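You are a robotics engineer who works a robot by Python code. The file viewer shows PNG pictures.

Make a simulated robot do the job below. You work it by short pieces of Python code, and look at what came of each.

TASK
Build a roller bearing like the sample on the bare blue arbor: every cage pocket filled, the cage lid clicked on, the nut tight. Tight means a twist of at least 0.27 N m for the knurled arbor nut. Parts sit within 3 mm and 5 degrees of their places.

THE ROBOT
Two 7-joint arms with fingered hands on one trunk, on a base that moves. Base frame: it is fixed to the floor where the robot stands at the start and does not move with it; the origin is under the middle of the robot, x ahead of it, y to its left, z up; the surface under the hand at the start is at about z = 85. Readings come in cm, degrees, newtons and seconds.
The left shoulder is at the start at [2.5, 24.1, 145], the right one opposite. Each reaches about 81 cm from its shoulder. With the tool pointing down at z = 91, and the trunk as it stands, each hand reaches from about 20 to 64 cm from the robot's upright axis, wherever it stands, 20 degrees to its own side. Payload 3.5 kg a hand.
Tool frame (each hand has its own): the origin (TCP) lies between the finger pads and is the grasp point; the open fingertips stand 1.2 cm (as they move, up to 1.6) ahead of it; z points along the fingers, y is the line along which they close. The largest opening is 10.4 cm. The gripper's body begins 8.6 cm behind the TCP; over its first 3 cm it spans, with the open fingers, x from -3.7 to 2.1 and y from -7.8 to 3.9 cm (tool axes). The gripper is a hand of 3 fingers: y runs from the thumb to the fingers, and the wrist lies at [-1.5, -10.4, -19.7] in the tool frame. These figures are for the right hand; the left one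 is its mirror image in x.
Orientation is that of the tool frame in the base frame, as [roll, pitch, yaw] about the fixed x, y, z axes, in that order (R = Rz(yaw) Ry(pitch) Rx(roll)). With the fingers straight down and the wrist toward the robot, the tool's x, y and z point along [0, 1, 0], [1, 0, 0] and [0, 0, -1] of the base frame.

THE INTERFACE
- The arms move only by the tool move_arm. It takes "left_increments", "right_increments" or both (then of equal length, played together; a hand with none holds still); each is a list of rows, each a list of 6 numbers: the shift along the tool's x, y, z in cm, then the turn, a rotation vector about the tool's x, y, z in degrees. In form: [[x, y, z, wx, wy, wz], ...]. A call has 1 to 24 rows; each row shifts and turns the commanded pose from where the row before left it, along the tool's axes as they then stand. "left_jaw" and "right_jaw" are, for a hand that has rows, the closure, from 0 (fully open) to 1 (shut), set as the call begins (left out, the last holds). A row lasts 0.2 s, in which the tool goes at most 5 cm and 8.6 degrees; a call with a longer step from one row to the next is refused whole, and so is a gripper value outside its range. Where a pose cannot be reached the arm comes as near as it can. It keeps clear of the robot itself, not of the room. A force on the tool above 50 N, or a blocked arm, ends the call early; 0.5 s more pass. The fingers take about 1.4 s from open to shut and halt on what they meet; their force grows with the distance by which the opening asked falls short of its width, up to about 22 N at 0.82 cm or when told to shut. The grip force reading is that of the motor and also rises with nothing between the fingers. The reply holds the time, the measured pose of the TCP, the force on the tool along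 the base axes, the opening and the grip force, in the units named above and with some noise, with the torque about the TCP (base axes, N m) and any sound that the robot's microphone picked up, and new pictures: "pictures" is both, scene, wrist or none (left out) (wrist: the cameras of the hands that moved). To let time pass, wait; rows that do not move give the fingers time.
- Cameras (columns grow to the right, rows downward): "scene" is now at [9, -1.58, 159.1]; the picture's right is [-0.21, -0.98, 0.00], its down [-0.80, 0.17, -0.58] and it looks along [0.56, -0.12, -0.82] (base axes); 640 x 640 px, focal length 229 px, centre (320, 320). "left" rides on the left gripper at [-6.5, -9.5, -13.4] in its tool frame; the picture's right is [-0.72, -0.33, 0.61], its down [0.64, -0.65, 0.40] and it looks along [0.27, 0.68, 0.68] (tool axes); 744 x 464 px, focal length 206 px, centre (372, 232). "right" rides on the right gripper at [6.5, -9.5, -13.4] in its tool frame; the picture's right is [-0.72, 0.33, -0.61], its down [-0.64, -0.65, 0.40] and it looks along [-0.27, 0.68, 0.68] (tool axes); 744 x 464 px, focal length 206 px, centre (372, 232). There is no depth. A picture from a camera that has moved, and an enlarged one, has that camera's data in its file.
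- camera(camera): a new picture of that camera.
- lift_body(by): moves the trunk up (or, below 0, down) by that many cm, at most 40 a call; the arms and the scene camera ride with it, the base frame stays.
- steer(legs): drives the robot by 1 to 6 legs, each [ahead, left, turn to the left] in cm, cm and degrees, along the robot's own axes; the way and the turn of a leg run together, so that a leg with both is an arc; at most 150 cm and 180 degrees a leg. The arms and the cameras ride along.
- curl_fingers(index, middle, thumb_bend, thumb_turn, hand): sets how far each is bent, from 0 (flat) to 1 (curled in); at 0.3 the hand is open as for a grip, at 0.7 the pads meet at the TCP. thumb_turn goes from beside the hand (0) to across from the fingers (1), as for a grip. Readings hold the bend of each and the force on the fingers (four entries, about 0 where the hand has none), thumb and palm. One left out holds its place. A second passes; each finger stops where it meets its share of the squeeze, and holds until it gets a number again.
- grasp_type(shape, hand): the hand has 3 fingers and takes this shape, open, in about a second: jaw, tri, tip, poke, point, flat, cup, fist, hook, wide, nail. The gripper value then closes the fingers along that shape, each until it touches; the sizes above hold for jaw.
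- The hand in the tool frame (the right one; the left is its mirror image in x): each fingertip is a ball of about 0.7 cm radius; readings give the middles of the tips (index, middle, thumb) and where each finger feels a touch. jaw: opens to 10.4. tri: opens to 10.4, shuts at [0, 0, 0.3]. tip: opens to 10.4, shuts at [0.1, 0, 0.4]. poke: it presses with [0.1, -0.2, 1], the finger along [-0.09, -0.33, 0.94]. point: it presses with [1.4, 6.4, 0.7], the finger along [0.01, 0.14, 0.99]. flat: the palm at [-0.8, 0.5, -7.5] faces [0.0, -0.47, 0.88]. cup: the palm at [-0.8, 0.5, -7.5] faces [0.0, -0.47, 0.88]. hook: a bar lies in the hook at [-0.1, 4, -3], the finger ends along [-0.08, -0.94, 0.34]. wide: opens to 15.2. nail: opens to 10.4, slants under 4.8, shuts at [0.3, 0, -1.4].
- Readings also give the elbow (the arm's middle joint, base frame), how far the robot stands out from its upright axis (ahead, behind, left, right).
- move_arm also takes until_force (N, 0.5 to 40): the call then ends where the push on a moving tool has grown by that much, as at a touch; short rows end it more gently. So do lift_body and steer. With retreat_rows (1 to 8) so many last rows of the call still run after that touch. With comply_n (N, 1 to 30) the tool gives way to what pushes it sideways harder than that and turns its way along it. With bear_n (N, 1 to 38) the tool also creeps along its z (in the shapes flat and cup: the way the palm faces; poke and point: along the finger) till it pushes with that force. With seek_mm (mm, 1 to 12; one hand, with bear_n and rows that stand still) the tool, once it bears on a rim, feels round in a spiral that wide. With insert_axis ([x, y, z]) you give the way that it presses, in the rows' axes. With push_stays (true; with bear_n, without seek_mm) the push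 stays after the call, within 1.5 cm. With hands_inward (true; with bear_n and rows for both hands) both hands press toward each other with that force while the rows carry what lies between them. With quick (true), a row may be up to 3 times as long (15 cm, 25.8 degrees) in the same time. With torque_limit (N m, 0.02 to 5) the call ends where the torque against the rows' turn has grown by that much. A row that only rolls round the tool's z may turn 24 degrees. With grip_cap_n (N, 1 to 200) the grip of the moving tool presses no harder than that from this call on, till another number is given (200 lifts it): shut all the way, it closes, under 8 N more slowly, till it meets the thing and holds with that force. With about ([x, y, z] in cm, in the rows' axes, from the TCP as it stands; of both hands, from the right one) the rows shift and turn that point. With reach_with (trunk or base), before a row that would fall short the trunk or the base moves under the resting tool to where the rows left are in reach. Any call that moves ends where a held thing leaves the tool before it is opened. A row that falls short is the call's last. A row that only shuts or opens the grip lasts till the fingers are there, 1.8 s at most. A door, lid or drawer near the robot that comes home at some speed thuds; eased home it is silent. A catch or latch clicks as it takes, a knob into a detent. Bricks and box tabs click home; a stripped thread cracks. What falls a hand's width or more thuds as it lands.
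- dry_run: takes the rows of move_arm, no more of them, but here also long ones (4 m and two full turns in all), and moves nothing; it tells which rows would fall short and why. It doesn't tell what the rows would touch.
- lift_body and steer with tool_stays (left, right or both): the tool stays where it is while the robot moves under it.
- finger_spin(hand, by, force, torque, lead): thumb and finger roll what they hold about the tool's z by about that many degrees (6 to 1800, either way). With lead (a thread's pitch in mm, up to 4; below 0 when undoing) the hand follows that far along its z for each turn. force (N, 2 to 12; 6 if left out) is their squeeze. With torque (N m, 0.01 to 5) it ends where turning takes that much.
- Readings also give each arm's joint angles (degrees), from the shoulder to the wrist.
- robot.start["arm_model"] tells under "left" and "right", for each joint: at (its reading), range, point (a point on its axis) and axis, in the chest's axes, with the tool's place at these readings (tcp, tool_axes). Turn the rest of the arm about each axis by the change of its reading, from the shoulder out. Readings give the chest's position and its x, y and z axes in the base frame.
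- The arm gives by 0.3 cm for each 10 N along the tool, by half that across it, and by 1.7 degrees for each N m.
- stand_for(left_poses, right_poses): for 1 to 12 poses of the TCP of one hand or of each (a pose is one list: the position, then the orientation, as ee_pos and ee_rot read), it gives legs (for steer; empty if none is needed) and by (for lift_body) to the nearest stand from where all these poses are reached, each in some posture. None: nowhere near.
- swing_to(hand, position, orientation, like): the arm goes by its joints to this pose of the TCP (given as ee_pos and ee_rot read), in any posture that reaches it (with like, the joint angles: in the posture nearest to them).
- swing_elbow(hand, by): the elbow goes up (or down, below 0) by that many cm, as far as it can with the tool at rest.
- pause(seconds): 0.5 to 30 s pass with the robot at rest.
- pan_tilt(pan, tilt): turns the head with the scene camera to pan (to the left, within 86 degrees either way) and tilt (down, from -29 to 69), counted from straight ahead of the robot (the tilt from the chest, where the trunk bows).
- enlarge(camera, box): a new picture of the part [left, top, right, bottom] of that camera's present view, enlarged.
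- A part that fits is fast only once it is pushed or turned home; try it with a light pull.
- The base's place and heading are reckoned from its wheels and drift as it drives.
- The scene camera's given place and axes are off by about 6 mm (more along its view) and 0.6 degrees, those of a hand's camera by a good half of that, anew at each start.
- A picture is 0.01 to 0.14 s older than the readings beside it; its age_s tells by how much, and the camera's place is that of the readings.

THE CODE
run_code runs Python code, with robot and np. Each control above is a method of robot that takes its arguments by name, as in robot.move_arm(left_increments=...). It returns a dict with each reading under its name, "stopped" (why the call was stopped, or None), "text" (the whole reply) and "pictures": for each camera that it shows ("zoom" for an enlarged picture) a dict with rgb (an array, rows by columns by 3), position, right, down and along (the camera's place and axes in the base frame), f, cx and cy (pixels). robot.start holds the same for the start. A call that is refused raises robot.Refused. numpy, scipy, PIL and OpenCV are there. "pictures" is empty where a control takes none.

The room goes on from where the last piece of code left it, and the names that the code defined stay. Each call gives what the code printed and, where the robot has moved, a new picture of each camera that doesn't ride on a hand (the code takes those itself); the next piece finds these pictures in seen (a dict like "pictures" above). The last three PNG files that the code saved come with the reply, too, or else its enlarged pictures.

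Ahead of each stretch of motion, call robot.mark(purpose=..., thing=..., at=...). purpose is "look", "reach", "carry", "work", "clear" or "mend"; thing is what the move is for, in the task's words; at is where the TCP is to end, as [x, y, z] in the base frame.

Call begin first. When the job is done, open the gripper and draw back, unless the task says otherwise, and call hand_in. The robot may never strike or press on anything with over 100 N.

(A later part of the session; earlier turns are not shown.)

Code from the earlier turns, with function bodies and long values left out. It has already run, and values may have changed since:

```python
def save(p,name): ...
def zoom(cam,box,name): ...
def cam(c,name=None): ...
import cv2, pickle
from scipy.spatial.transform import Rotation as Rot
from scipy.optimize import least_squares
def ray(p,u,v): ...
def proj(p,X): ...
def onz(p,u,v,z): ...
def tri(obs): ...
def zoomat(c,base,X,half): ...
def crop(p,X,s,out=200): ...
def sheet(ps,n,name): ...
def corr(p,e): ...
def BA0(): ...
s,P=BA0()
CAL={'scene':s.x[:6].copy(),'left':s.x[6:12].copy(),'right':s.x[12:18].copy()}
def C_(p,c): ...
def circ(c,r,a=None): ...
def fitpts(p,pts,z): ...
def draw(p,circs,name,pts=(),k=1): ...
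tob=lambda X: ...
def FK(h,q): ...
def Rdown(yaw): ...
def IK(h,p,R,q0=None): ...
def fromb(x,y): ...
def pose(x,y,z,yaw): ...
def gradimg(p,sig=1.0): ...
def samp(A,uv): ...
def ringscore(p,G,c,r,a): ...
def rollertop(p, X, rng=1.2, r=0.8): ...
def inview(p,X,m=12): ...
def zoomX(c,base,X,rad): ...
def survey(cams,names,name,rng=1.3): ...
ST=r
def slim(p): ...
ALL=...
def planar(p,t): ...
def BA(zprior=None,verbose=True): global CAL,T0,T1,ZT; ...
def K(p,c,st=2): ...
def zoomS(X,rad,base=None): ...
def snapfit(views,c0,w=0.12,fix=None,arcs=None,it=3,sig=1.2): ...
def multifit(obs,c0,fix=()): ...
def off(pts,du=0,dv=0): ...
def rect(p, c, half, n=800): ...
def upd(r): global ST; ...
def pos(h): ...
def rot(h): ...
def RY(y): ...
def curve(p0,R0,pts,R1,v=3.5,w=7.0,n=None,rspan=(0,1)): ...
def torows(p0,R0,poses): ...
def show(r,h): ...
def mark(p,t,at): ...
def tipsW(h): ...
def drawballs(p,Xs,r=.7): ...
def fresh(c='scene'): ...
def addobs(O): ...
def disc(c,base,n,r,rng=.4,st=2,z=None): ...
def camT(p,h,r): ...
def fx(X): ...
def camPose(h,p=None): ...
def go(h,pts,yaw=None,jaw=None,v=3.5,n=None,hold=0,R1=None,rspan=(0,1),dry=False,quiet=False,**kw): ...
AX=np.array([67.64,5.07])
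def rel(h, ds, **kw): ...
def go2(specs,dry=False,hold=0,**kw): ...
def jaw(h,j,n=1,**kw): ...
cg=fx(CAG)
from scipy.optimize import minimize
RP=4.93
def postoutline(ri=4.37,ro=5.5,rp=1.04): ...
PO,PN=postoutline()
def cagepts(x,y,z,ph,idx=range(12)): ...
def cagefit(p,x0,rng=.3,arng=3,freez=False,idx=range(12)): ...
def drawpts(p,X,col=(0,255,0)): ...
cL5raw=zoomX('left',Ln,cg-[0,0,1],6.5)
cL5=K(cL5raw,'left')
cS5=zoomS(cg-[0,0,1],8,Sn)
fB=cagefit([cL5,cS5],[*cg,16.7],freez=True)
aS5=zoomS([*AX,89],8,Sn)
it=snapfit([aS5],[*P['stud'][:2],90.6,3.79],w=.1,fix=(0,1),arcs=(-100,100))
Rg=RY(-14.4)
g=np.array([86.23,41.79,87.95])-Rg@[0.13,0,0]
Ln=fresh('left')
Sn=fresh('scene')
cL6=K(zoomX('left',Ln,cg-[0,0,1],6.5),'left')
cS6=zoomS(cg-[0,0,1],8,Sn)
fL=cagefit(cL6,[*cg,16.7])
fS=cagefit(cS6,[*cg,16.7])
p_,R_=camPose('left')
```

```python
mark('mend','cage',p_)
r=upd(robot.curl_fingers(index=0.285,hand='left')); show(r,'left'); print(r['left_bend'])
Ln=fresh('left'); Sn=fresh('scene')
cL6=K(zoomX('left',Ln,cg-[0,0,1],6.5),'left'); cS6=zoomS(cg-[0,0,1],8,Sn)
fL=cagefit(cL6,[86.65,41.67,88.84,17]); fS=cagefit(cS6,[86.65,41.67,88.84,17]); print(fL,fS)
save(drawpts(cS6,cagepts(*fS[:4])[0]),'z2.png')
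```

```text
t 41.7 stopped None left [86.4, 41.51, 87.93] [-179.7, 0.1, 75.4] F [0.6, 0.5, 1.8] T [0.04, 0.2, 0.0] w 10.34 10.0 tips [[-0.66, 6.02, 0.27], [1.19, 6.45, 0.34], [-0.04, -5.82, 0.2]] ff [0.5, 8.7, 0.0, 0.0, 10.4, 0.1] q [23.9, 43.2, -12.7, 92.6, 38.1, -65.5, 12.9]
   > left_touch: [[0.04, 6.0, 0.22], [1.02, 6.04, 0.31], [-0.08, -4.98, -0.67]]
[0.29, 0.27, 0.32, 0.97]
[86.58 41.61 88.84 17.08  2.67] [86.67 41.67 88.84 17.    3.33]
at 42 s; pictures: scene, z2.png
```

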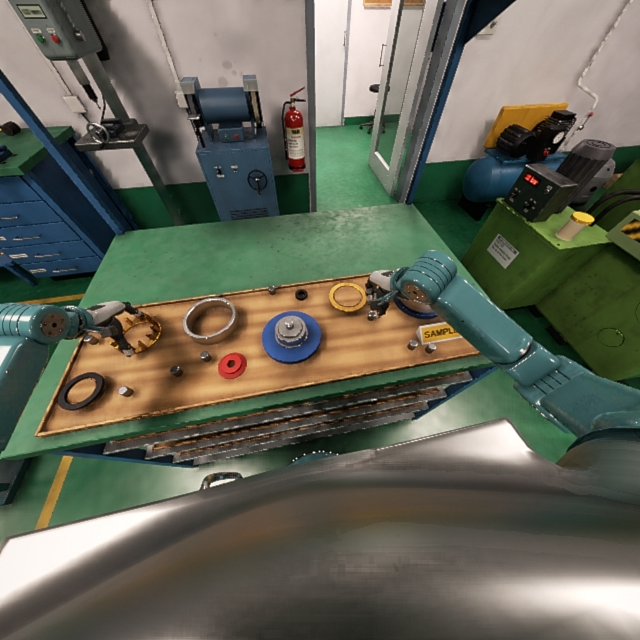

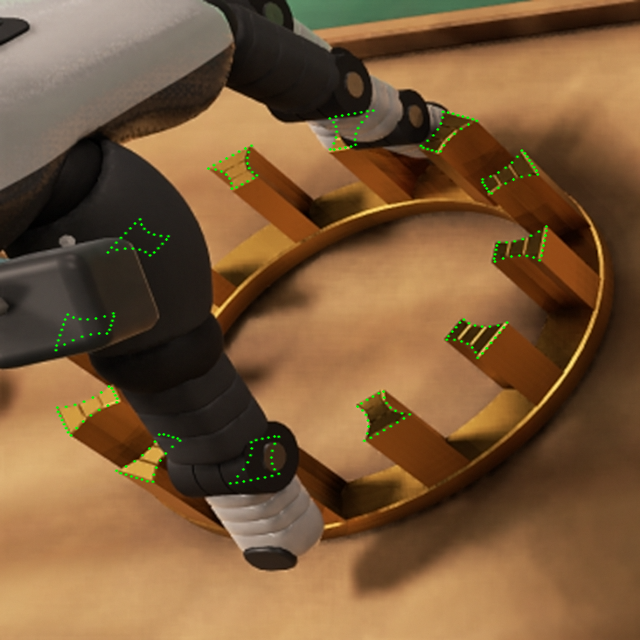

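```python
PRI={}
def BA(verbose=True):
    global CAL,T0,T1,ZT
    names=sorted(set(o[2] for o in ALL)); views=sorted(set(o[6] for o in ALL)); nv=len(views)
    def unpack(x):
        return {'scene':x[:6],'left':x[6:12],'right':x[12:18]},x[18],{0:x[19:22],1:x[22:25],2:np.zeros(3)},dict(zip(views,x[25:25+6*nv].reshape(-1,6))),dict(zip(names,x[25+6*nv:].reshape(-1,3)))
    pre={}
    for v in views:
        g=[o for o in ALL if o[6]==v]; pre[v]=(g[0][0],g[0][1],g[0][5],[o[2] for o in g],np.array([[(o[3]-o[1]['cx'])/o[1]['f'],(o[4]-o[1]['cy'])/o[1]['f']] for o in g]))
    def res(x):
        E,zt,T,V,PP=unpack(x); r=[]
        for v in views:
            c,p,st,ns,uv=pre[v]; q=planar(corr(p,E[c]+V[v]),T[st]); q.update(f=1,cx=0,cy=0)
            X=np.array([PP[n] for n in ns]); dep=((X-q['position'])@q['along'])[:,None]
            r+=list(((proj(q,X)-uv)/np.sqrt((0.0006 if st==0 else 0.0004)**2+(0.02/dep)**2)).ravel())
            r+=list(V[v]/np.array([.03,.03,.03,.04,.04,.04]))
        r+=list(E['scene']/np.array([.35,.35,.6,.35,.35,.35]))
        for c in ['left','right']: r+=list(E[c]/np.array([.2,.2,.3,.2,.2,.2]))
        r+=list(T[0]/2)+list(T[1]/0.1)
        r+=[(PP[n][2]-zt)/0.005 for n in names if n[0]=='r']
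        for n,(X,sd) in PRI.items(): r+=list((PP[n]-X)/sd)
        return np.array(r)
    s=least_squares(res,np.r_[CAL['scene'],CAL['left'],CAL['right'],ZT,T0,T1,np.zeros(6*nv),np.ravel([P[n] for n in names])])
    sd=np.sqrt(np.diag(np.linalg.inv(s.jac.T@s.jac)))
    E,zt,T,V,PP=unpack(s.x); CAL={k:v.copy() for k,v in E.items()}; T0,T1=T[0],T[1]; ZT=zt; P.update(PP)
    print('cost',round(s.cost,1),len(s.fun)-len(s.x),'ZT',round(zt,2),'stud',P['stud'],E,{n:P[n]-PRI[n][0] for n in PRI})
    if verbose: print('sd',sd[:19])
    return V
def rawobs(c,base,n,X,k):
    # X as fitted in the corrected view k -> pixel in the uncorrected base picture
    u,v=proj(k,X); return (c,base,n,base['cx']+(u-k['cx'])/k['f']*base['f'],base['cy']+(v-k['cy'])/k['f']*base['f'])
p_,R_=camPose('left')
P['cage1']=fS[:3].copy(); PRI['cage1']=(p_+R_@[0.36,0.52,-0.72],np.array([.07,.07,.08]))
fL=cagefit(cL6,[86.65,41.67,88.84,17],idx=[7,8,9,10]); print(fL)
addobs([rawobs('scene',Sn,'cage1',fS[:3],cS6)])
P['cage0']=fB[:3].copy()
addobs([rawobs('left',dict(cL5raw),'cage0',cagefit(cL5,[*cg,16.7])[:3],cL5),rawobs('scene',Sn,'cage0',cagefit(cS5,[*cg,16.7])[:3],cS5)])
# inner ring at its grasp
P['inner0']=np.array([55.17,-12.76,88.89]); PRI['inner0']=(np.array([54.98,-12.8,88.36])+RY(11.9)@[-0.1,0.28,-0.53],np.array([.07,.07,1]))
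addobs([rawobs('scene',Sn,'inner0',P['inner0'],K(Sn,'scene'))])
Oy=survey(['right'],['r5','r6','r7','r11'],'z1.png',0.5); o,t1=disc('left',Ln,'r1',.8); save(t1,'z2.png')
```

```text
[86.56 41.62 88.84 17.19  4.15]
0 right r5 [-0.17 -0.05  0.  ] 3.43
1 right r6 [0.02 0.07 0.  ] 4.63
2 right r11 [ 0.06 -0.02  0.  ] 4.19
left r1 [-0.1  -0.05  0.  ] 3.17
at 42 s; pictures: z1.png, z2.png
```

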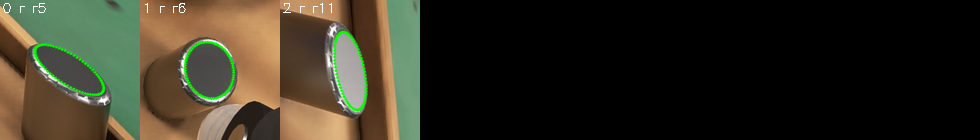

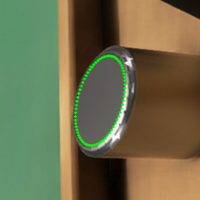

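```python
addobs(Oy+[o,rawobs('left',Ln,'cage1',fL[:3],cL6)])
V=BA()
AX=P['stud'][:2].copy(); DZ=ZT-88.29; ZB=87.62+DZ; print(AX,ZB)
offC=R_.T@(P['cage1']-p_); print(offC)
```

```text
cost 53.6 144 ZT 88.1 stud [67.73  5.08 93.83] {'scene': array([ 0.07,  0.28, -0.53, -0.06, -0.24, -0.58]), 'left': array([-0.18, -0.29,  0.66, -0.05,  0.04, -0.39]), 'right': array([ 0.  ,  0.04, -0.02,  0.27, -0.05,  0.21])} {'cage1': array([ 0.01, -0.05,  0.  ]), 'inner0': array([ 0.01,  0.01, -0.2 ])}
sd [0.08 0.1  0.1  0.07 0.06 0.05 0.07 0.07 0.12 0.07 0.06 0.05 0.08 0.06 0.11 0.06 0.06 0.05 0.12]
[67.73  5.08] 87.4325716871088
[ 0.31  0.54 -0.72]
at 42 s; pictures: none, as the robot has not moved
```

```python
Rg=RY(-47); tg=np.r_[AX,0]-Rg@[offC[0],offC[1],0]
mark('carry','cage',[tg[0],tg[1],89.6])
r=go('left',[p_+[0,0,3]],v=1.2,hold=2)
def cagefit6(views,c,R0,ph):
    # free pose of the cage's top plane
    X0,N0=cagepts(0,0,0,ph); T0_=np.c_[-N0[:,1],N0[:,0],N0[:,2]]
    Gs=[gradimg(p,max(1,0.04*p['f']/((c-p['position'])@p['along']))) for p in views]
    def pts(x):
        R=Rot.from_rotvec(np.radians(x[3:]*10)).as_matrix(); return X0@R.T+c+x[:3],T0_@R.T
    def score(x):
        X,T=pts(x); tot=0
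        for p,G in zip(views,Gs):
            uv=proj(p,X); t=proj(p,X+1e-3*T)-uv; t/=np.linalg.norm(t,axis=1,keepdims=True)
            g=samp(G[0],uv)*t[:,1:]-samp(G[1],uv)*t[:,:1]; tot+=np.sqrt(np.linalg.norm(g,axis=1)+1e-6).mean()
        return -tot/len(views)
    rs=np.random.RandomState(0); best=None
    for k in range(12):
        x0=rs.randn(6)*[.1,.1,.1,.2,.2,.1]*(k>0)
        s=minimize(score,x0,method='Nelder-Mead',options=dict(initial_simplex=x0+np.r_[np.zeros((1,6)),np.eye(6)*.1],xatol=3e-3,fatol=1e-3))
        if best is None or s.fun<best.fun: best=s
    return c+best.x[:3],best.x[3:]*10,-best.fun,pts(best.x)[0]
p_,R_=camPose('left'); c=p_+R_@offC
Ln=fresh('left'); Sn=fresh('scene')
cL6=K(zoomX('left',Ln,c-[0,0,1],6.5),'left'); cS6=zoomS(c-[0,0,1],8,Sn)
cc,rv,sc,X=cagefit6([cL6,cS6],c,None,17.1); print(cc-c,rv,sc)
save(drawpts(cL6,X),'z1.png'); save(drawpts(cS6,X),'z2.png')
```

```text
t 43.0 stopped stopped in row 5 (left hand): the held thing left the tool; the commanded pose is now the measured one left [86.4, 41.48, 90.06] [180.0, 0.1, 75.2] F [0.7, -0.8, 0.4] T [0.02, 0.0, 0.0] w 9.35 0.1 tips [[-0.58, 6.18, 0.17], [1.1, 5.06, 0.49], [0.13, -4.73, 0.55]] ff [0.1, 0.0, 0.0, 0.0, 0.0, 0.0] q [24.9, 44.3, -12.0, 95.0, 39.1, -68.2, 13.7]
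   > left joints allow a turn about the tool's z of: [90.0, -140.0]
   > stopped in row 5 (left hand): the held thing left the tool; the commanded pose is now the measured one
   cam-pose [86.28 41.54 90.16] err [ 0.08 -0.08 -0.78] rot err [-0.12 -0.32  0.03]
[-0.13 -0.08  0.35] [-3.18 -0.74  0.39] 1.4999882362608716
at 43 s; pictures: scene, z1.png, z2.png
```

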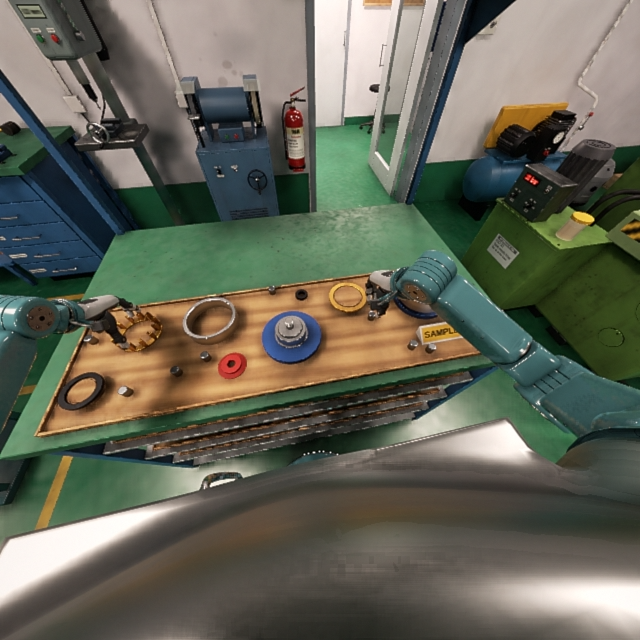

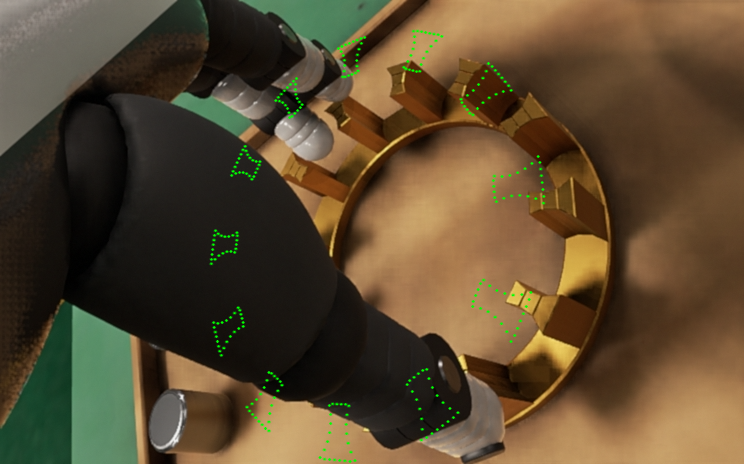

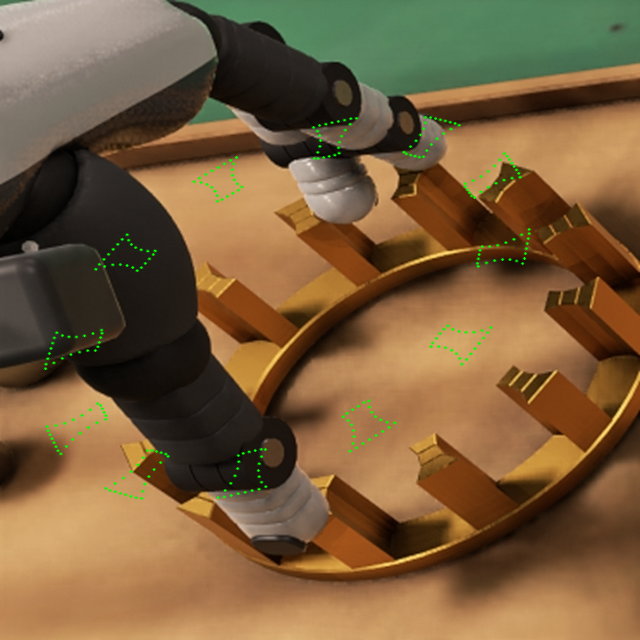

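```python
zc0=P['cage1'][2]
fS=cagefit(cS6,[86.7,40.9,zc0,17],rng=1.0,arng=15); fL=cagefit(cL6,fS[:4],rng=.2); print(fS,fL)
save(drawpts(cL6,cagepts(*fL[:4])[0]),'z1.png'); save(drawpts(cS6,cagepts(*fS[:4])[0]),'z2.png'); print(ST['left_shape'],ST['left_bend'])
```

```text
[87.52 41.54 88.66 15.6   3.74] [87.52 41.39 88.66 15.92  2.69]
fingers [0.28, 0.36, 0.33, 0.99]
at 43 s; pictures: z1.png, z2.png
```

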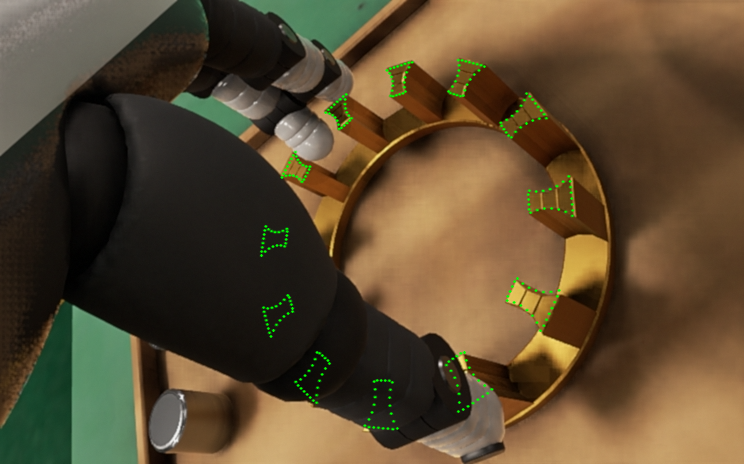

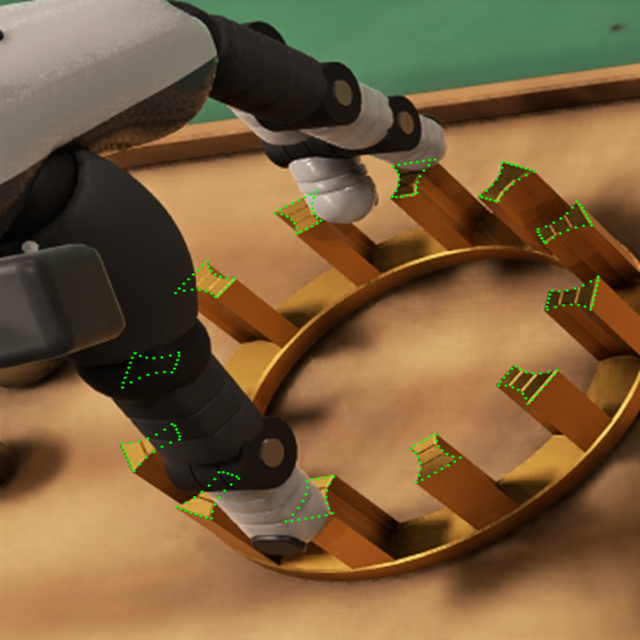

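```python
fL=cagefit(cL6,fS[:4],rng=.2,idx=[0,11,10,9,8,7,6]); fS=cagefit(cS6,fS[:4],rng=.2,idx=[1,2,4,6,7,8,9,10]); print(fL,fS)
cgc=(fL[:4]+fS[:4])/2
psi=cgc[3]-30+2.9; Rg=RY(psi); g=np.array([*cgc[:2],88.18])-Rg@[-0.32,0.15,0]
mark('mend','cage',g)
r=upd(robot.curl_fingers(index=0.22,middle=0.2,thumb_bend=0.22,hand='left')); show(r,'left'); print(r['left_bend'])
r=go('left',[g+[0,0,1.2],g],yaw=psi,v=1.0,grip_cap_n=200)
Ln=fresh('left'); Sn=fresh('scene'); p_,R_=camPose('left')
cL6=K(zoomX('left',Ln,cgc[:3]-[0,0,1],6.5),'left'); cS6=zoomS(cgc[:3]-[0,0,1],8,Sn)
fL=cagefit(cL6,cgc,rng=.2,idx=[0,11,10,9,8,7,6]); fS=cagefit(cS6,cgc,rng=.2,idx=[1,2,6,7,8,9,10]); print(fL,fS)
for f in (fL,fS):
    print([R_.T@(np.r_[f[:2]+s*5.5*np.array([np.cos(np.radians(f[3]-30)),np.sin(np.radians(f[3]-30))]),f[2]]-p_) for s in (1,-1)])
save(drawpts(cL6,cagepts(*fL[:4])[0]),'z1.png'); save(drawpts(cS6,cagepts(*fS[:4])[0]),'z2.png')
```

```text
[87.52 41.38 88.66 16.02  3.91] [87.5  41.55 88.66 15.6   3.78]
t 44.3 stopped None left [86.39, 41.5, 90.06] [180.0, 0.1, 75.2] F [0.1, 0.0, 1.3] T [0.03, 0.0, 0.0] w 12.1 0.2 tips [[-0.62, 7.01, -0.37], [1.06, 7.66, 0.02], [0.22, -6.63, -0.12]] ff [0.0, 0.0, 0.1, 0.1, 0.0, 0.0] q [24.9, 44.3, -11.9, 95.0, 39.0, -68.2, 13.7]
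[0.22, 0.2, 0.21, 0.99]
t 45.5 stopped None left [87.47, 41.82, 88.12] [-179.9, 0.2, 78.5] F [0.7, -0.8, -0.6] T [0.01, 0.0, 0.0] w 12.13 0.1 tips [[-0.62, 7.01, -0.37], [1.06, 7.66, 0.02], [0.22, -6.63, -0.12]] ff [0.1, 0.0, 0.0, 0.0, 0.0, 0.0] q [25.9, 41.9, -13.0, 90.4, 35.8, -65.9, 15.0]
   > left joints allow a turn about the tool's z of: [80.0, -130.0]
   cam-pose [87.45 41.92 88.16] err [ 0.02  0.12 -0.02] rot err [-0.09  0.15 -0.21]
[87.58 41.48 88.66 15.85  3.6 ] [87.52 41.54 88.66 15.56  3.36]
[array([-0.66,  5.71, -0.5 ]), array([-0.15, -5.28, -0.48])]
[array([-0.65,  5.64, -0.5 ]), array([-0.08, -5.35, -0.48])]
at 45 s; pictures: scene, z1.png, z2.png
```

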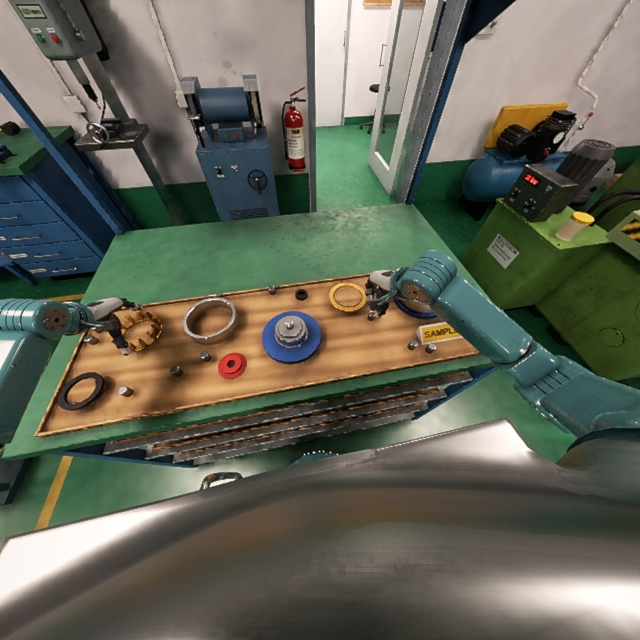

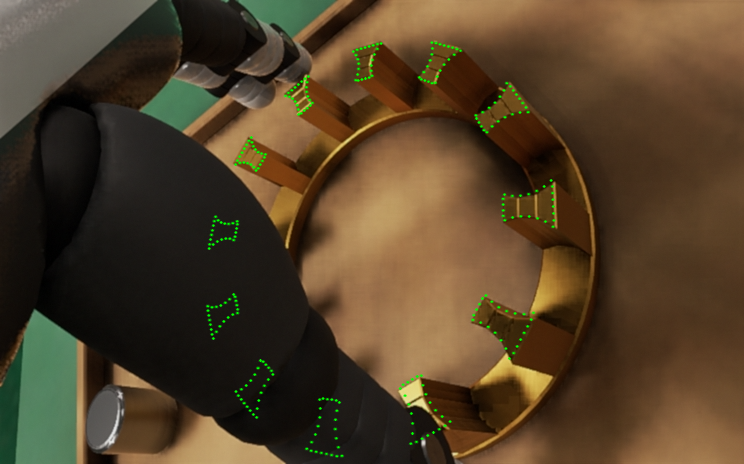

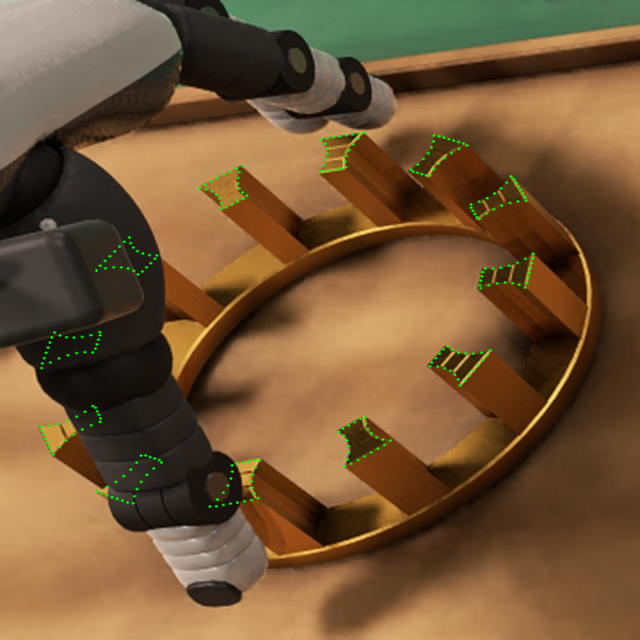

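```python
r=upd(robot.curl_fingers(index=0.45,thumb_bend=0.45,thumb_turn=0.96,hand='left')); show(r,'left'); print(r['left_bend'])
Ln=fresh('left'); Sn=fresh('scene'); p_,R_=camPose('left')
cL6=K(zoomX('left',Ln,cgc[:3]-[0,0,1],6.5),'left'); cS6=zoomS(cgc[:3]-[0,0,1],8,Sn)
fL=cagefit(cL6,cgc,rng=.6,idx=[0,10,9,8,7,6]); fS=cagefit(cS6,cgc,rng=.6,idx=[1,2,6,7,8,9,10]); print(fL,fS,R_.T@(fS[:3]-p_))
save(drawpts(cL6,cagepts(*fL[:4])[0]),'z1.png'); save(drawpts(cS6,cagepts(*fS[:4])[0]),'z2.png')
```

```text
t 46.8 stopped None left [87.5, 41.84, 88.15] [179.7, 0.2, 78.4] F [0.0, -0.3, 1.7] T [-0.06, -0.28, 0.0] w 10.97 4.9 tips [[-0.71, 6.19, 0.16], [1.06, 7.66, 0.02], [-0.75, -6.24, -0.14]] ff [6.2, 0.1, 0.0, 0.0, 5.1, 0.1] q [25.6, 42.0, -12.8, 90.6, 35.7, -65.5, 14.9]
   > left_touch: [[-0.79, 5.4, -0.56], -, [-0.75, -5.55, -0.46]]
[0.27, 0.2, 0.14, 0.94]
[87.21 41.34 88.66 17.37  3.71] [87.26 41.46 88.66 17.25  3.46] [-0.5  -0.03 -0.44]
at 47 s; pictures: scene, z1.png, z2.png
```

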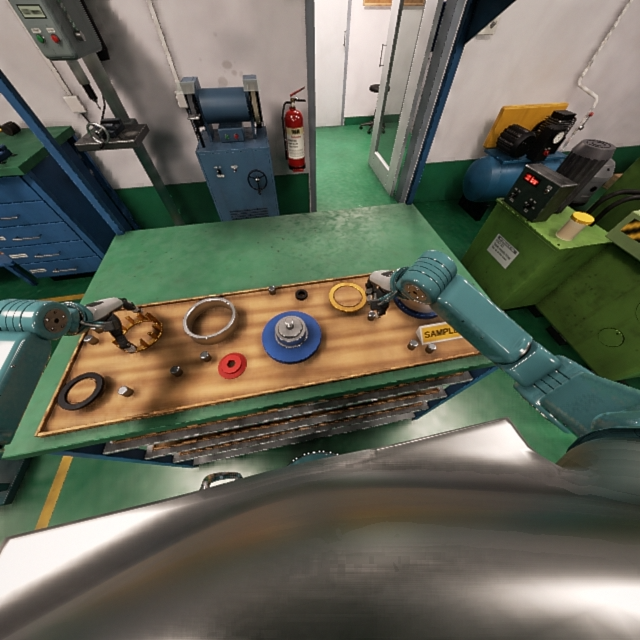

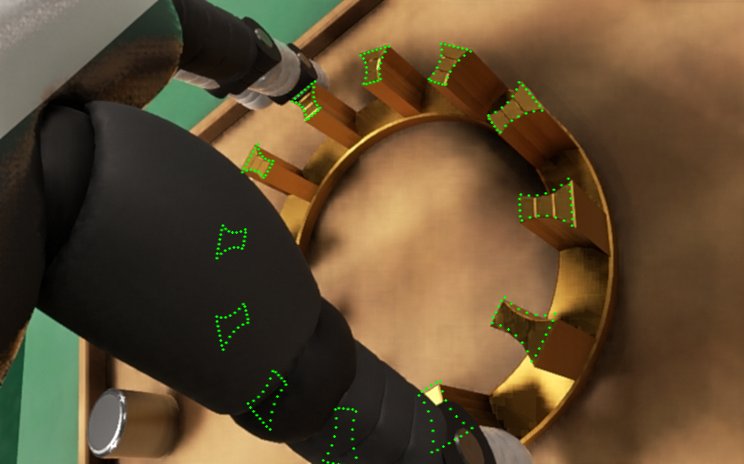

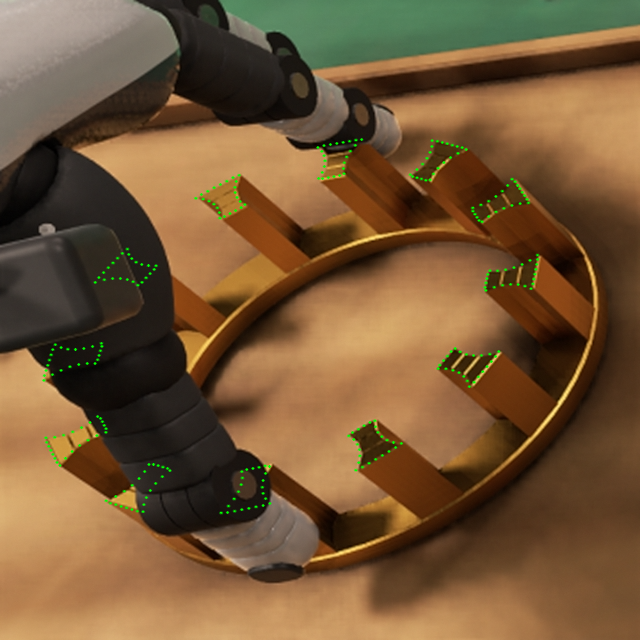

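```python
tw=tipsW('left'); tw=p_+np.array(ST['left_fingertips'])@R_.T
fa=zoomS(tw[0]+[0,0,2],4,Sn); fb=zoomS(tw[2]+[0,0,2],4,Sn)
fc=K(zoomX('left',Ln,tw[0]+[0,0,1.5],3),'left'); fd=K(zoomX('left',Ln,tw[2]+[0,0,1],2.5),'left')
sheet([drawballs(fa,tw),drawballs(fb,tw)],2,'z1.png'); sheet([drawballs(fc,tw),drawballs(fd,tw)],1,'z2.png')
```

```text
at 47 s; pictures: z1.png, z2.png
```

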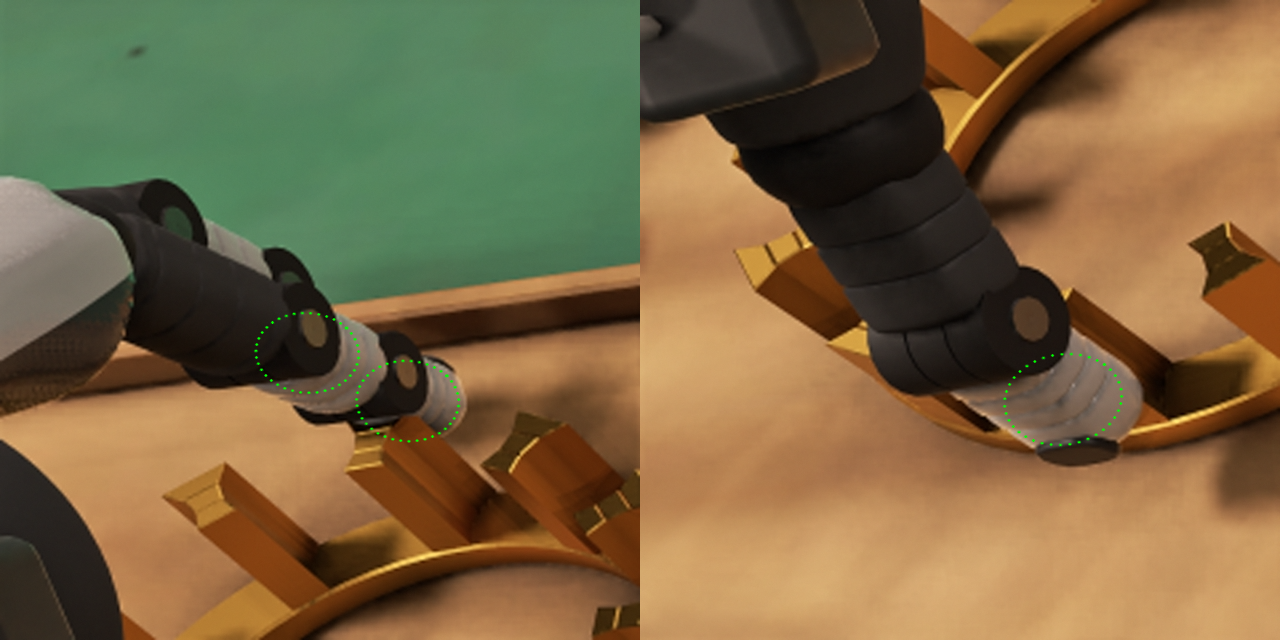

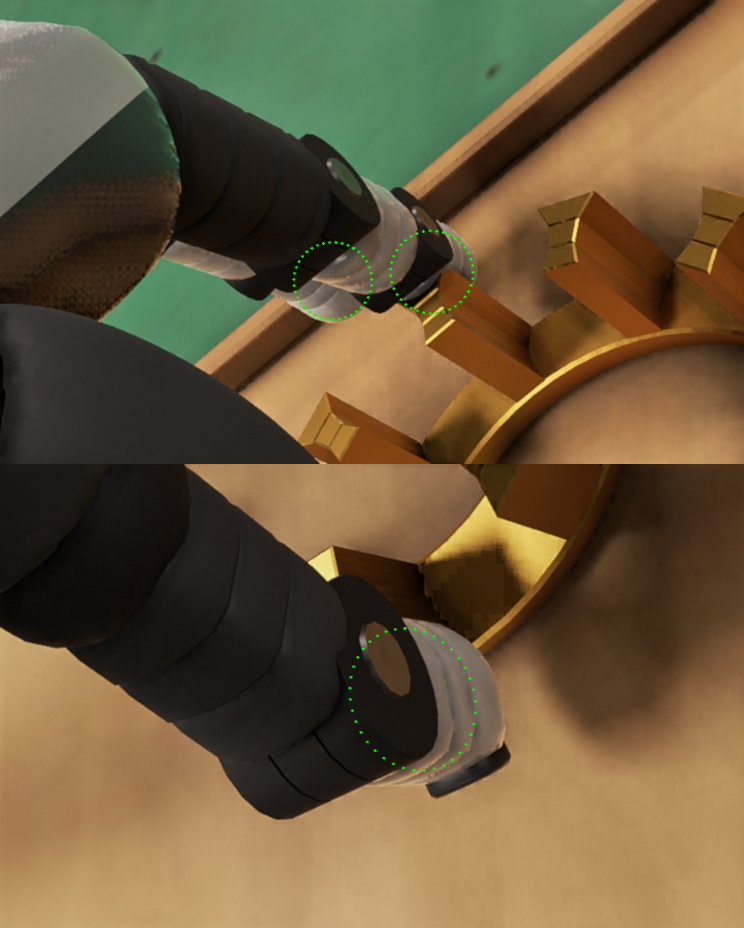

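```python
for n,o in dict(PIP=[(fa,313,329),(fc,345,176)],DIP=[(fa,405,372),(fc,423,220)],TIP=[(fb,1031-640,318),(fd,387,658-464)],nail=[(fb,1077-640,452),(fd,470,772-464)]).items():
    X,e=tri(o); print(n,R_.T@(X-p_),e)
print(ST['left_fingertips'])
```

```text
PIP [-1.86  4.37 -3.76] [0.04, 0.04]
DIP [-1.62  5.47 -1.34] [0.06, 0.06]
TIP [-1.66 -6.27 -2.35] [0.02, 0.02]
nail [-0.89 -7.07  0.15] [0.01, 0.01]
[[-0.71, 6.19, 0.16], [1.06, 7.66, 0.02], [-0.75, -6.24, -0.14]]
at 47 s; pictures: none, as the robot has not moved
```

```python
def onx(p,u,v,x,p0,R0):
    o=R0.T@(p['position']-p0); d=R0.T@ray(p,u,v); return o+d*(x-o[0])/d[0]
for x in (0.1,0.3): print('mid PIP',onx(fa,176,222,x,p_,R_),'mid DIP',onx(fa,287,275,x,p_,R_))
pr,Rr_=camPose('right'); Rn=fresh('right'); twr=pr+np.array(ST['right_fingertips'])@Rr_.T
ga=zoomS(pr+[0,0,2],6,Sn); gb=K(zoomX('right',Rn,pr+[0,0,1],4.5),'right')
save(drawballs(ga,twr),'z1.png'); save(drawballs(gb,twr),'z2.png')
```

```text
mid PIP [ 0.1   6.59 -4.5 ] mid DIP [ 0.1   7.49 -2.04]
mid PIP [ 0.3   6.85 -4.26] mid DIP [ 0.3   7.76 -1.78]
at 47 s; pictures: z1.png, z2.png
```

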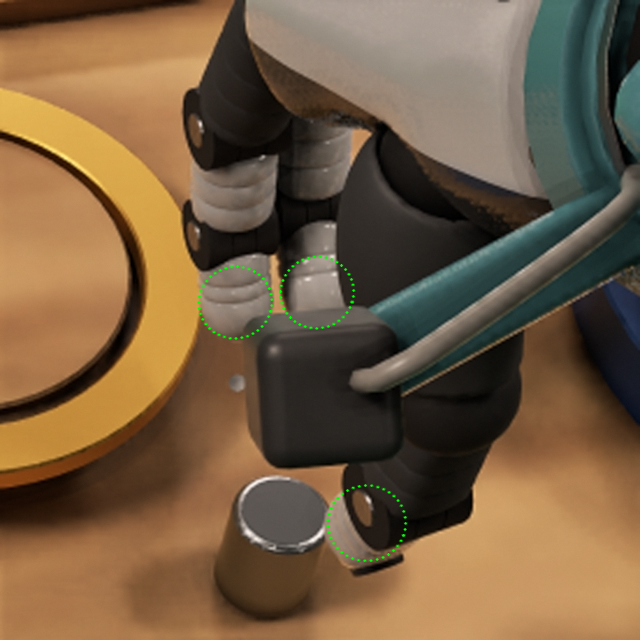

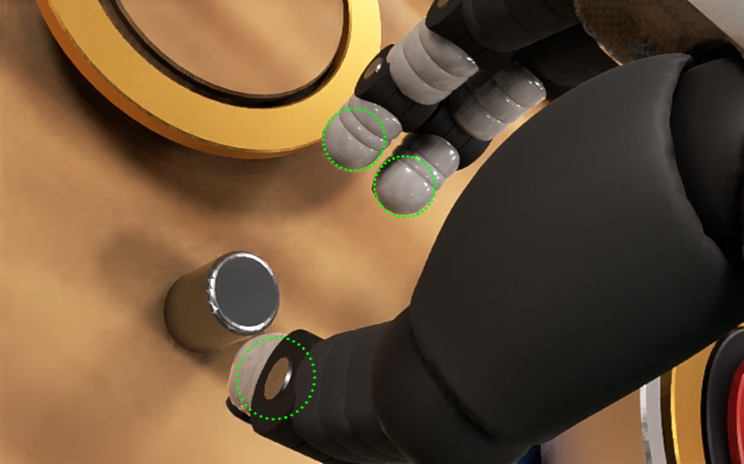

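```python
r=upd(robot.curl_fingers(index=0.2,thumb_bend=0.18,thumb_turn=0.99,hand='left')); show(r,'left'); print(r['left_bend'])
Sn=fresh('scene'); cS6=zoomS(cgc[:3]-[0,0,1],8,Sn); fS=cagefit(cS6,[87.24,41.42,88.66,17.3],rng=.3,idx=[1,2,4,6,7,8,9,10]); print(fS)
tx=ST['left_fingertips'][2][0]; al=np.degrees(np.arctan((1.12-tx)/12.3))
psi=fS[3]-30-al; Rg=RY(psi); g=np.array([fS[0],fS[1]-.04,87.9])-Rg@[(1.12+tx)/2,0.1,0]
r=go('left',[g],yaw=psi,v=1.0)
Ln=fresh('left'); p_,R_=camPose('left')
cL6=K(zoomX('left',Ln,cgc[:3]-[0,0,1],6.5),'left'); fL=cagefit(cL6,fS[:4],rng=.2,idx=[0,11,10,9,8,7,6])
for f in (fL,fS):
    print([R_.T@(np.r_[f[:2]+s*5.5*np.array([np.cos(np.radians(f[3]-30)),np.sin(np.radians(f[3]-30))]),f[2]]-p_) for s in (1,-1)])
```

```text
t 48.1 stopped None left [87.49, 41.84, 88.09] [-180.0, 0.2, 78.5] F [0.1, -0.1, 0.2] T [0.02, 0.0, 0.01] w 11.92 0.1 tips [[-0.89, 7.17, -0.28], [1.06, 7.66, 0.02], [1.02, -6.09, -0.08]] ff [0.1, 0.1, 0.1, 0.1, 0.0, 0.0] q [25.9, 41.9, -13.0, 90.3, 35.8, -65.9, 14.9]
[0.2, 0.2, 0.09, 1.0]
[87.65 41.59 88.66 14.42  3.26]
t 49.2 stopped None left [87.32, 40.33, 87.92] [179.8, 0.1, 74.2] F [-1.2, 0.8, 0.8] T [-0.01, 0.03, -0.01] w 12.22 1.3 tips [[-0.79, 7.18, -0.39], [1.06, 7.66, 0.02], [1.01, -6.27, -0.18]] ff [0.0, 0.1, 0.0, 0.0, 1.2, 0.0] q [26.7, 41.4, -14.4, 89.9, 37.6, -64.8, 11.4]
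   > left_touch: [-, -, [0.85, -5.34, -0.85]]
   > left joints allow a turn about the tool's z of: [80.0, -130.0]
   cam-pose [87.38 40.34 87.86] err [ 0.12 -0.21 -0.04] rot err [-0.03 -0.17  0.37]
[array([ 1.09,  5.54, -0.78]), array([ 1.05, -5.46, -0.82])]
[array([ 1.29,  5.42, -0.78]), array([ 1.27, -5.58, -0.82])]
at 49 s; pictures: scene, 270_zoom.png, 276_zoom.png
```

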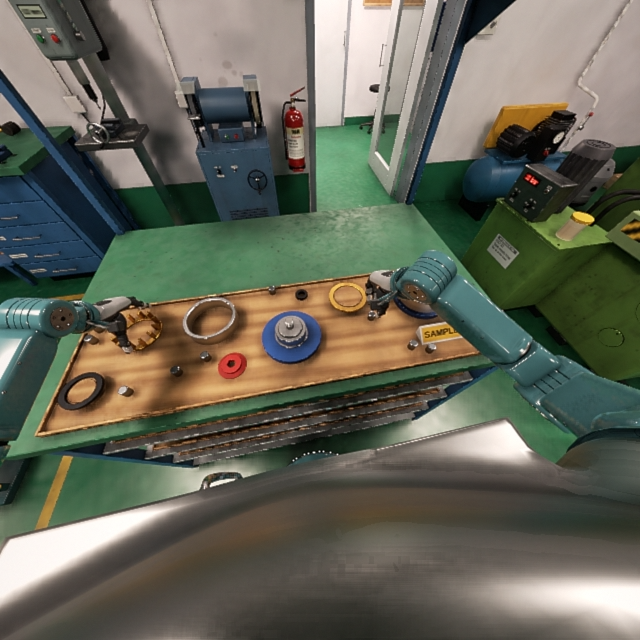

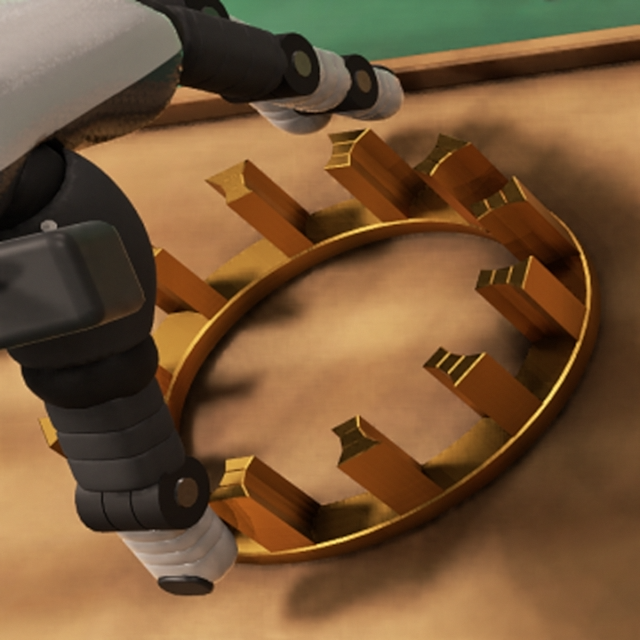

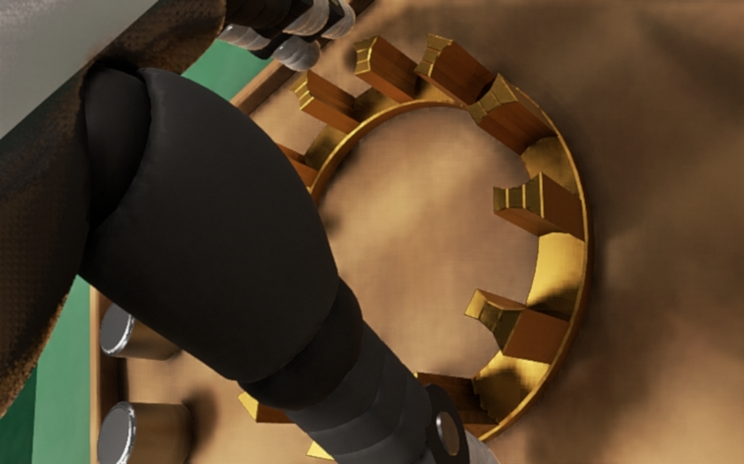

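```python
r=upd(robot.curl_fingers(middle=0.5,thumb_bend=0.35,hand='left')); show(r,'left'); print(r['left_bend'])
Ln=fresh('left'); Sn=fresh('scene'); p_,R_=camPose('left')
cL6=K(zoomX('left',Ln,cgc[:3]-[0,0,1],6.5),'left'); cS6=zoomS(cgc[:3]-[0,0,1],8,Sn)
fL=cagefit(cL6,fL[:4],rng=.6,idx=[0,10,9,8,7,6]); fS=cagefit(cS6,fL[:4],rng=.3,idx=[1,2,6,7,8,9,10]); print(fL,fS,R_.T@(fS[:3]-p_),R_.T@(fL[:3]-p_))
save(drawpts(cL6,cagepts(*fL[:4])[0]),'z1.png'); save(drawpts(cS6,cagepts(*fS[:4])[0]),'z2.png')
```

```text
t 50.4 stopped None left [87.34, 40.29, 87.87] [179.8, 0.1, 74.2] F [2.4, 0.8, -0.7] T [-0.02, 0.04, 0.01] w 11.24 0.8 tips [[-0.79, 7.18, -0.39], [1.12, 3.48, 0.71], [0.01, -5.53, 0.23]] ff [0.0, 1.3, 0.0, 0.1, 0.0, 0.0] q [26.8, 41.3, -14.5, 89.8, 37.5, -64.7, 11.4]
   > left_touch: [-, [1.02, 2.99, 0.7], -]
[0.2, 0.47, 0.35, 0.98]
[88.38 40.99 88.66 11.89  1.59] [88.57 41.32 88.66 16.8   1.34] [ 1.22  0.88 -0.85] [ 0.86  0.79 -0.85]
at 51 s; pictures: scene, z1.png, z2.png
```

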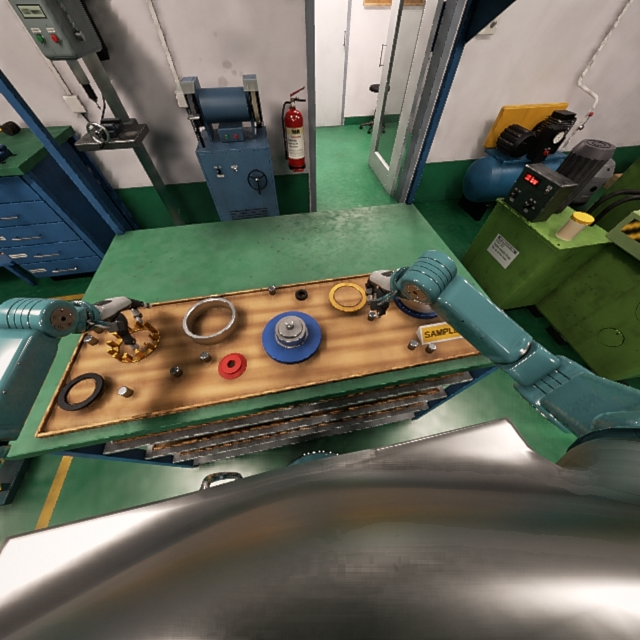

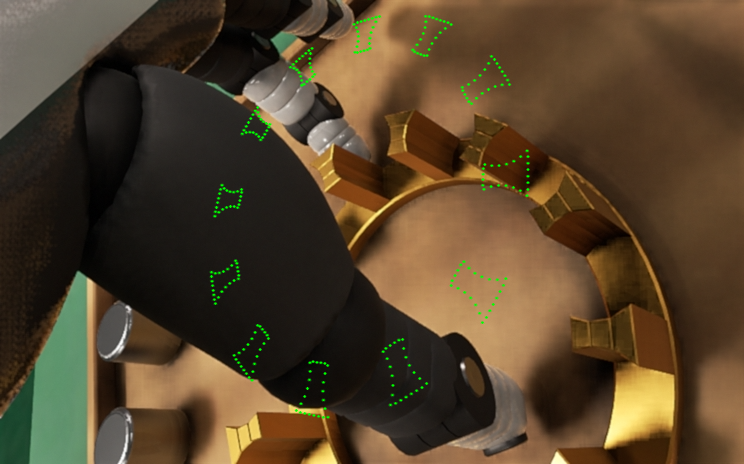

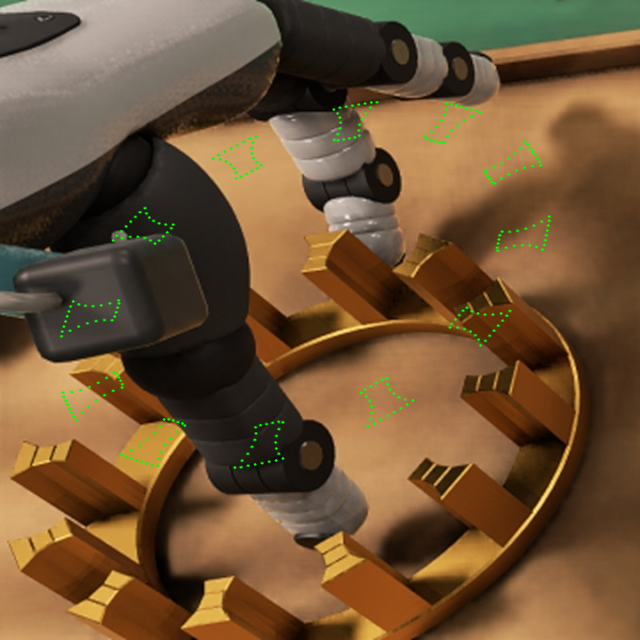

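```python
X,e=tri([(cS6,310,452),(cL6,472,378)]); print('thumb IP',R_.T@(X-p_),e)
c0=p_+R_@[1.0,-2.5,-0.8]
fS=cagefit(cS6,[c0[0],c0[1],88.66,15],rng=.9,arng=15); print(fS,R_.T@(fS[:3]-p_))
save(drawpts(cS6,cagepts(*fS[:4])[0]),'z2.png')
r=upd(robot.curl_fingers(index=0.1,middle=0.15,hand='left')); show(r,'left'); print(r['left_bend'])
```

```text
thumb IP [-1.12 -5.47 -2.15] [0.03, 0.03]
[84.49 42.33 88.66 15.03  4.54] [ 1.09 -3.32 -0.86]
t 52.0 stopped None left [87.31, 40.31, 87.89] [180.0, 0.0, 74.4] F [-0.4, 0.8, 0.4] T [0.01, 0.04, -0.02] w 12.59 0.0 tips [[-0.86, 8.62, -1.28], [1.12, 7.66, -0.09], [-0.01, -5.24, 0.34]] ff [0.0, 0.0, 0.0, 0.0, 0.1, 0.1] q [26.7, 41.3, -14.4, 89.9, 37.5, -64.8, 11.4]
[0.09, 0.2, 0.33, 0.99]
at 52 s; pictures: scene, z2.png
```

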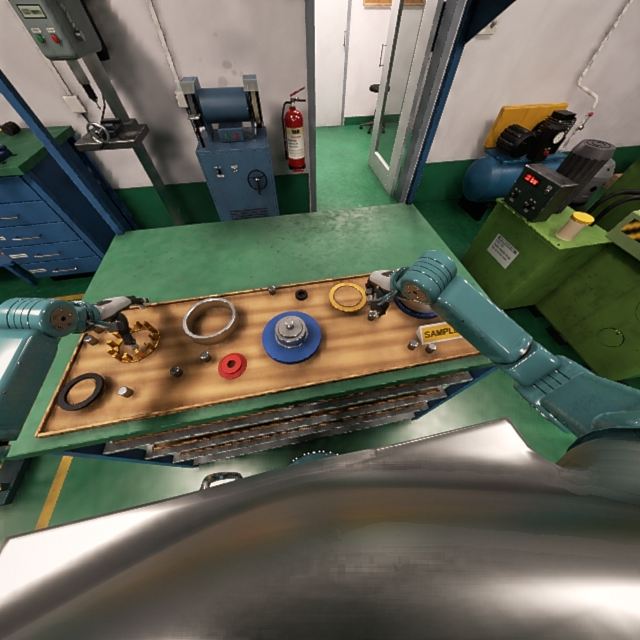

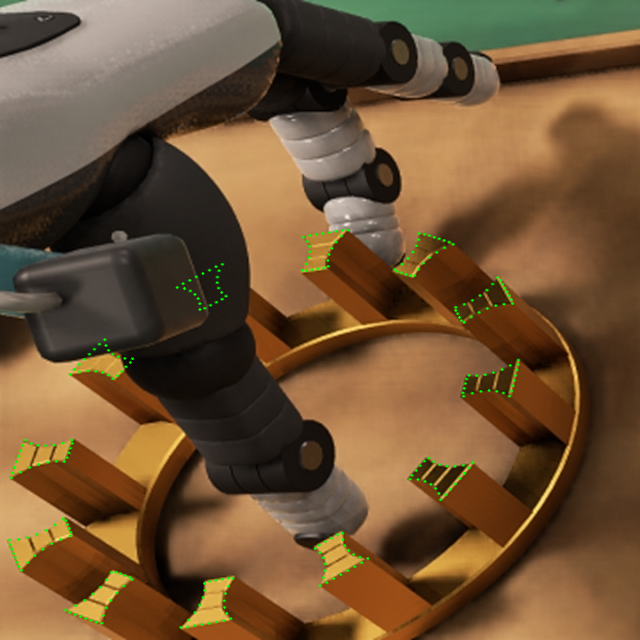

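```python
r=upd(robot.curl_fingers(thumb_bend=0.25,hand='left')); show(r,'left'); print(r['left_bend'])
Sn=fresh('scene'); cS6=zoomS([84.5,42.3,87.7],8,Sn); fS=cagefit(cS6,fS[:4],rng=.2); print(fS)
psi=fS[3]-30-5.1; Rg=RY(psi); g=np.array([fS[0],fS[1]-.05,87.85])-Rg@[0.57,0.6,0]
mark('mend','cage',g)
p_,R_=camPose('left')
r=go('left',[p_+[0,0,3.6],g+[0,0,3.6],g+[0,0,2.2]],yaw=psi,v=1.5)
Ln=fresh('left'); p_,R_=camPose('left')
cL6=K(zoomX('left',Ln,fS[:3]-[0,0,1],6.5),'left'); fL=cagefit(cL6,fS[:4],rng=.2,idx=[0,11,10,9,8,7,6]); print(fL)
for f in (fL,fS):
    print([R_.T@(np.r_[f[:2]+s*5.5*np.array([np.cos(np.radians(f[3]-30)),np.sin(np.radians(f[3]-30))]),f[2]]-p_) for s in (1,-1)])
save(drawpts(cL6,cagepts(*fL[:4])[0]),'z1.png')
```

```text
t 52.9 stopped None left [87.3, 40.31, 87.89] [180.0, 0.0, 74.4] F [0.2, -0.5, -0.5] T [-0.01, 0.03, 0.03] w 13.5 0.1 tips [[-0.86, 8.62, -1.28], [1.13, 8.31, -0.36], [0.16, -6.27, 0.03]] ff [0.0, 0.0, 0.0, 0.0, 0.0, 0.0] q [26.7, 41.3, -14.4, 89.9, 37.5, -64.8, 11.4]
[0.09, 0.15, 0.25, 0.99]
[84.49 42.33 88.66 15.    4.68]
t 54.8 stopped None left [83.86, 41.84, 90.12] [179.7, -0.2, 70.1] F [0.4, -0.9, -0.2] T [0.01, 0.02, -0.03] w 13.52 0.1 tips [[-0.86, 8.62, -1.28], [1.13, 8.31, -0.36], [0.19, -6.43, 0.03]] ff [0.1, 0.0, 0.1, 0.0, 0.0, 0.0] q [18.7, 47.9, -9.4, 100.2, 43.8, -65.9, 10.0]
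   > left joints allow a turn about the tool's z of: [110.0, -170.0]
   cam-pose [83.87 42.01 90.03] err [ 0.14  0.06 -0.02] rot err [ 0.08 -0.47  0.11]
[84.55 42.29 88.66 15.44  4.  ]
[array([1.01, 6.  , 1.41]), array([-0.03, -4.95,  1.33])]
[array([0.98, 5.95, 1.41]), array([ 0.03, -5.01,  1.33])]
at 55 s; pictures: scene, z1.png
```

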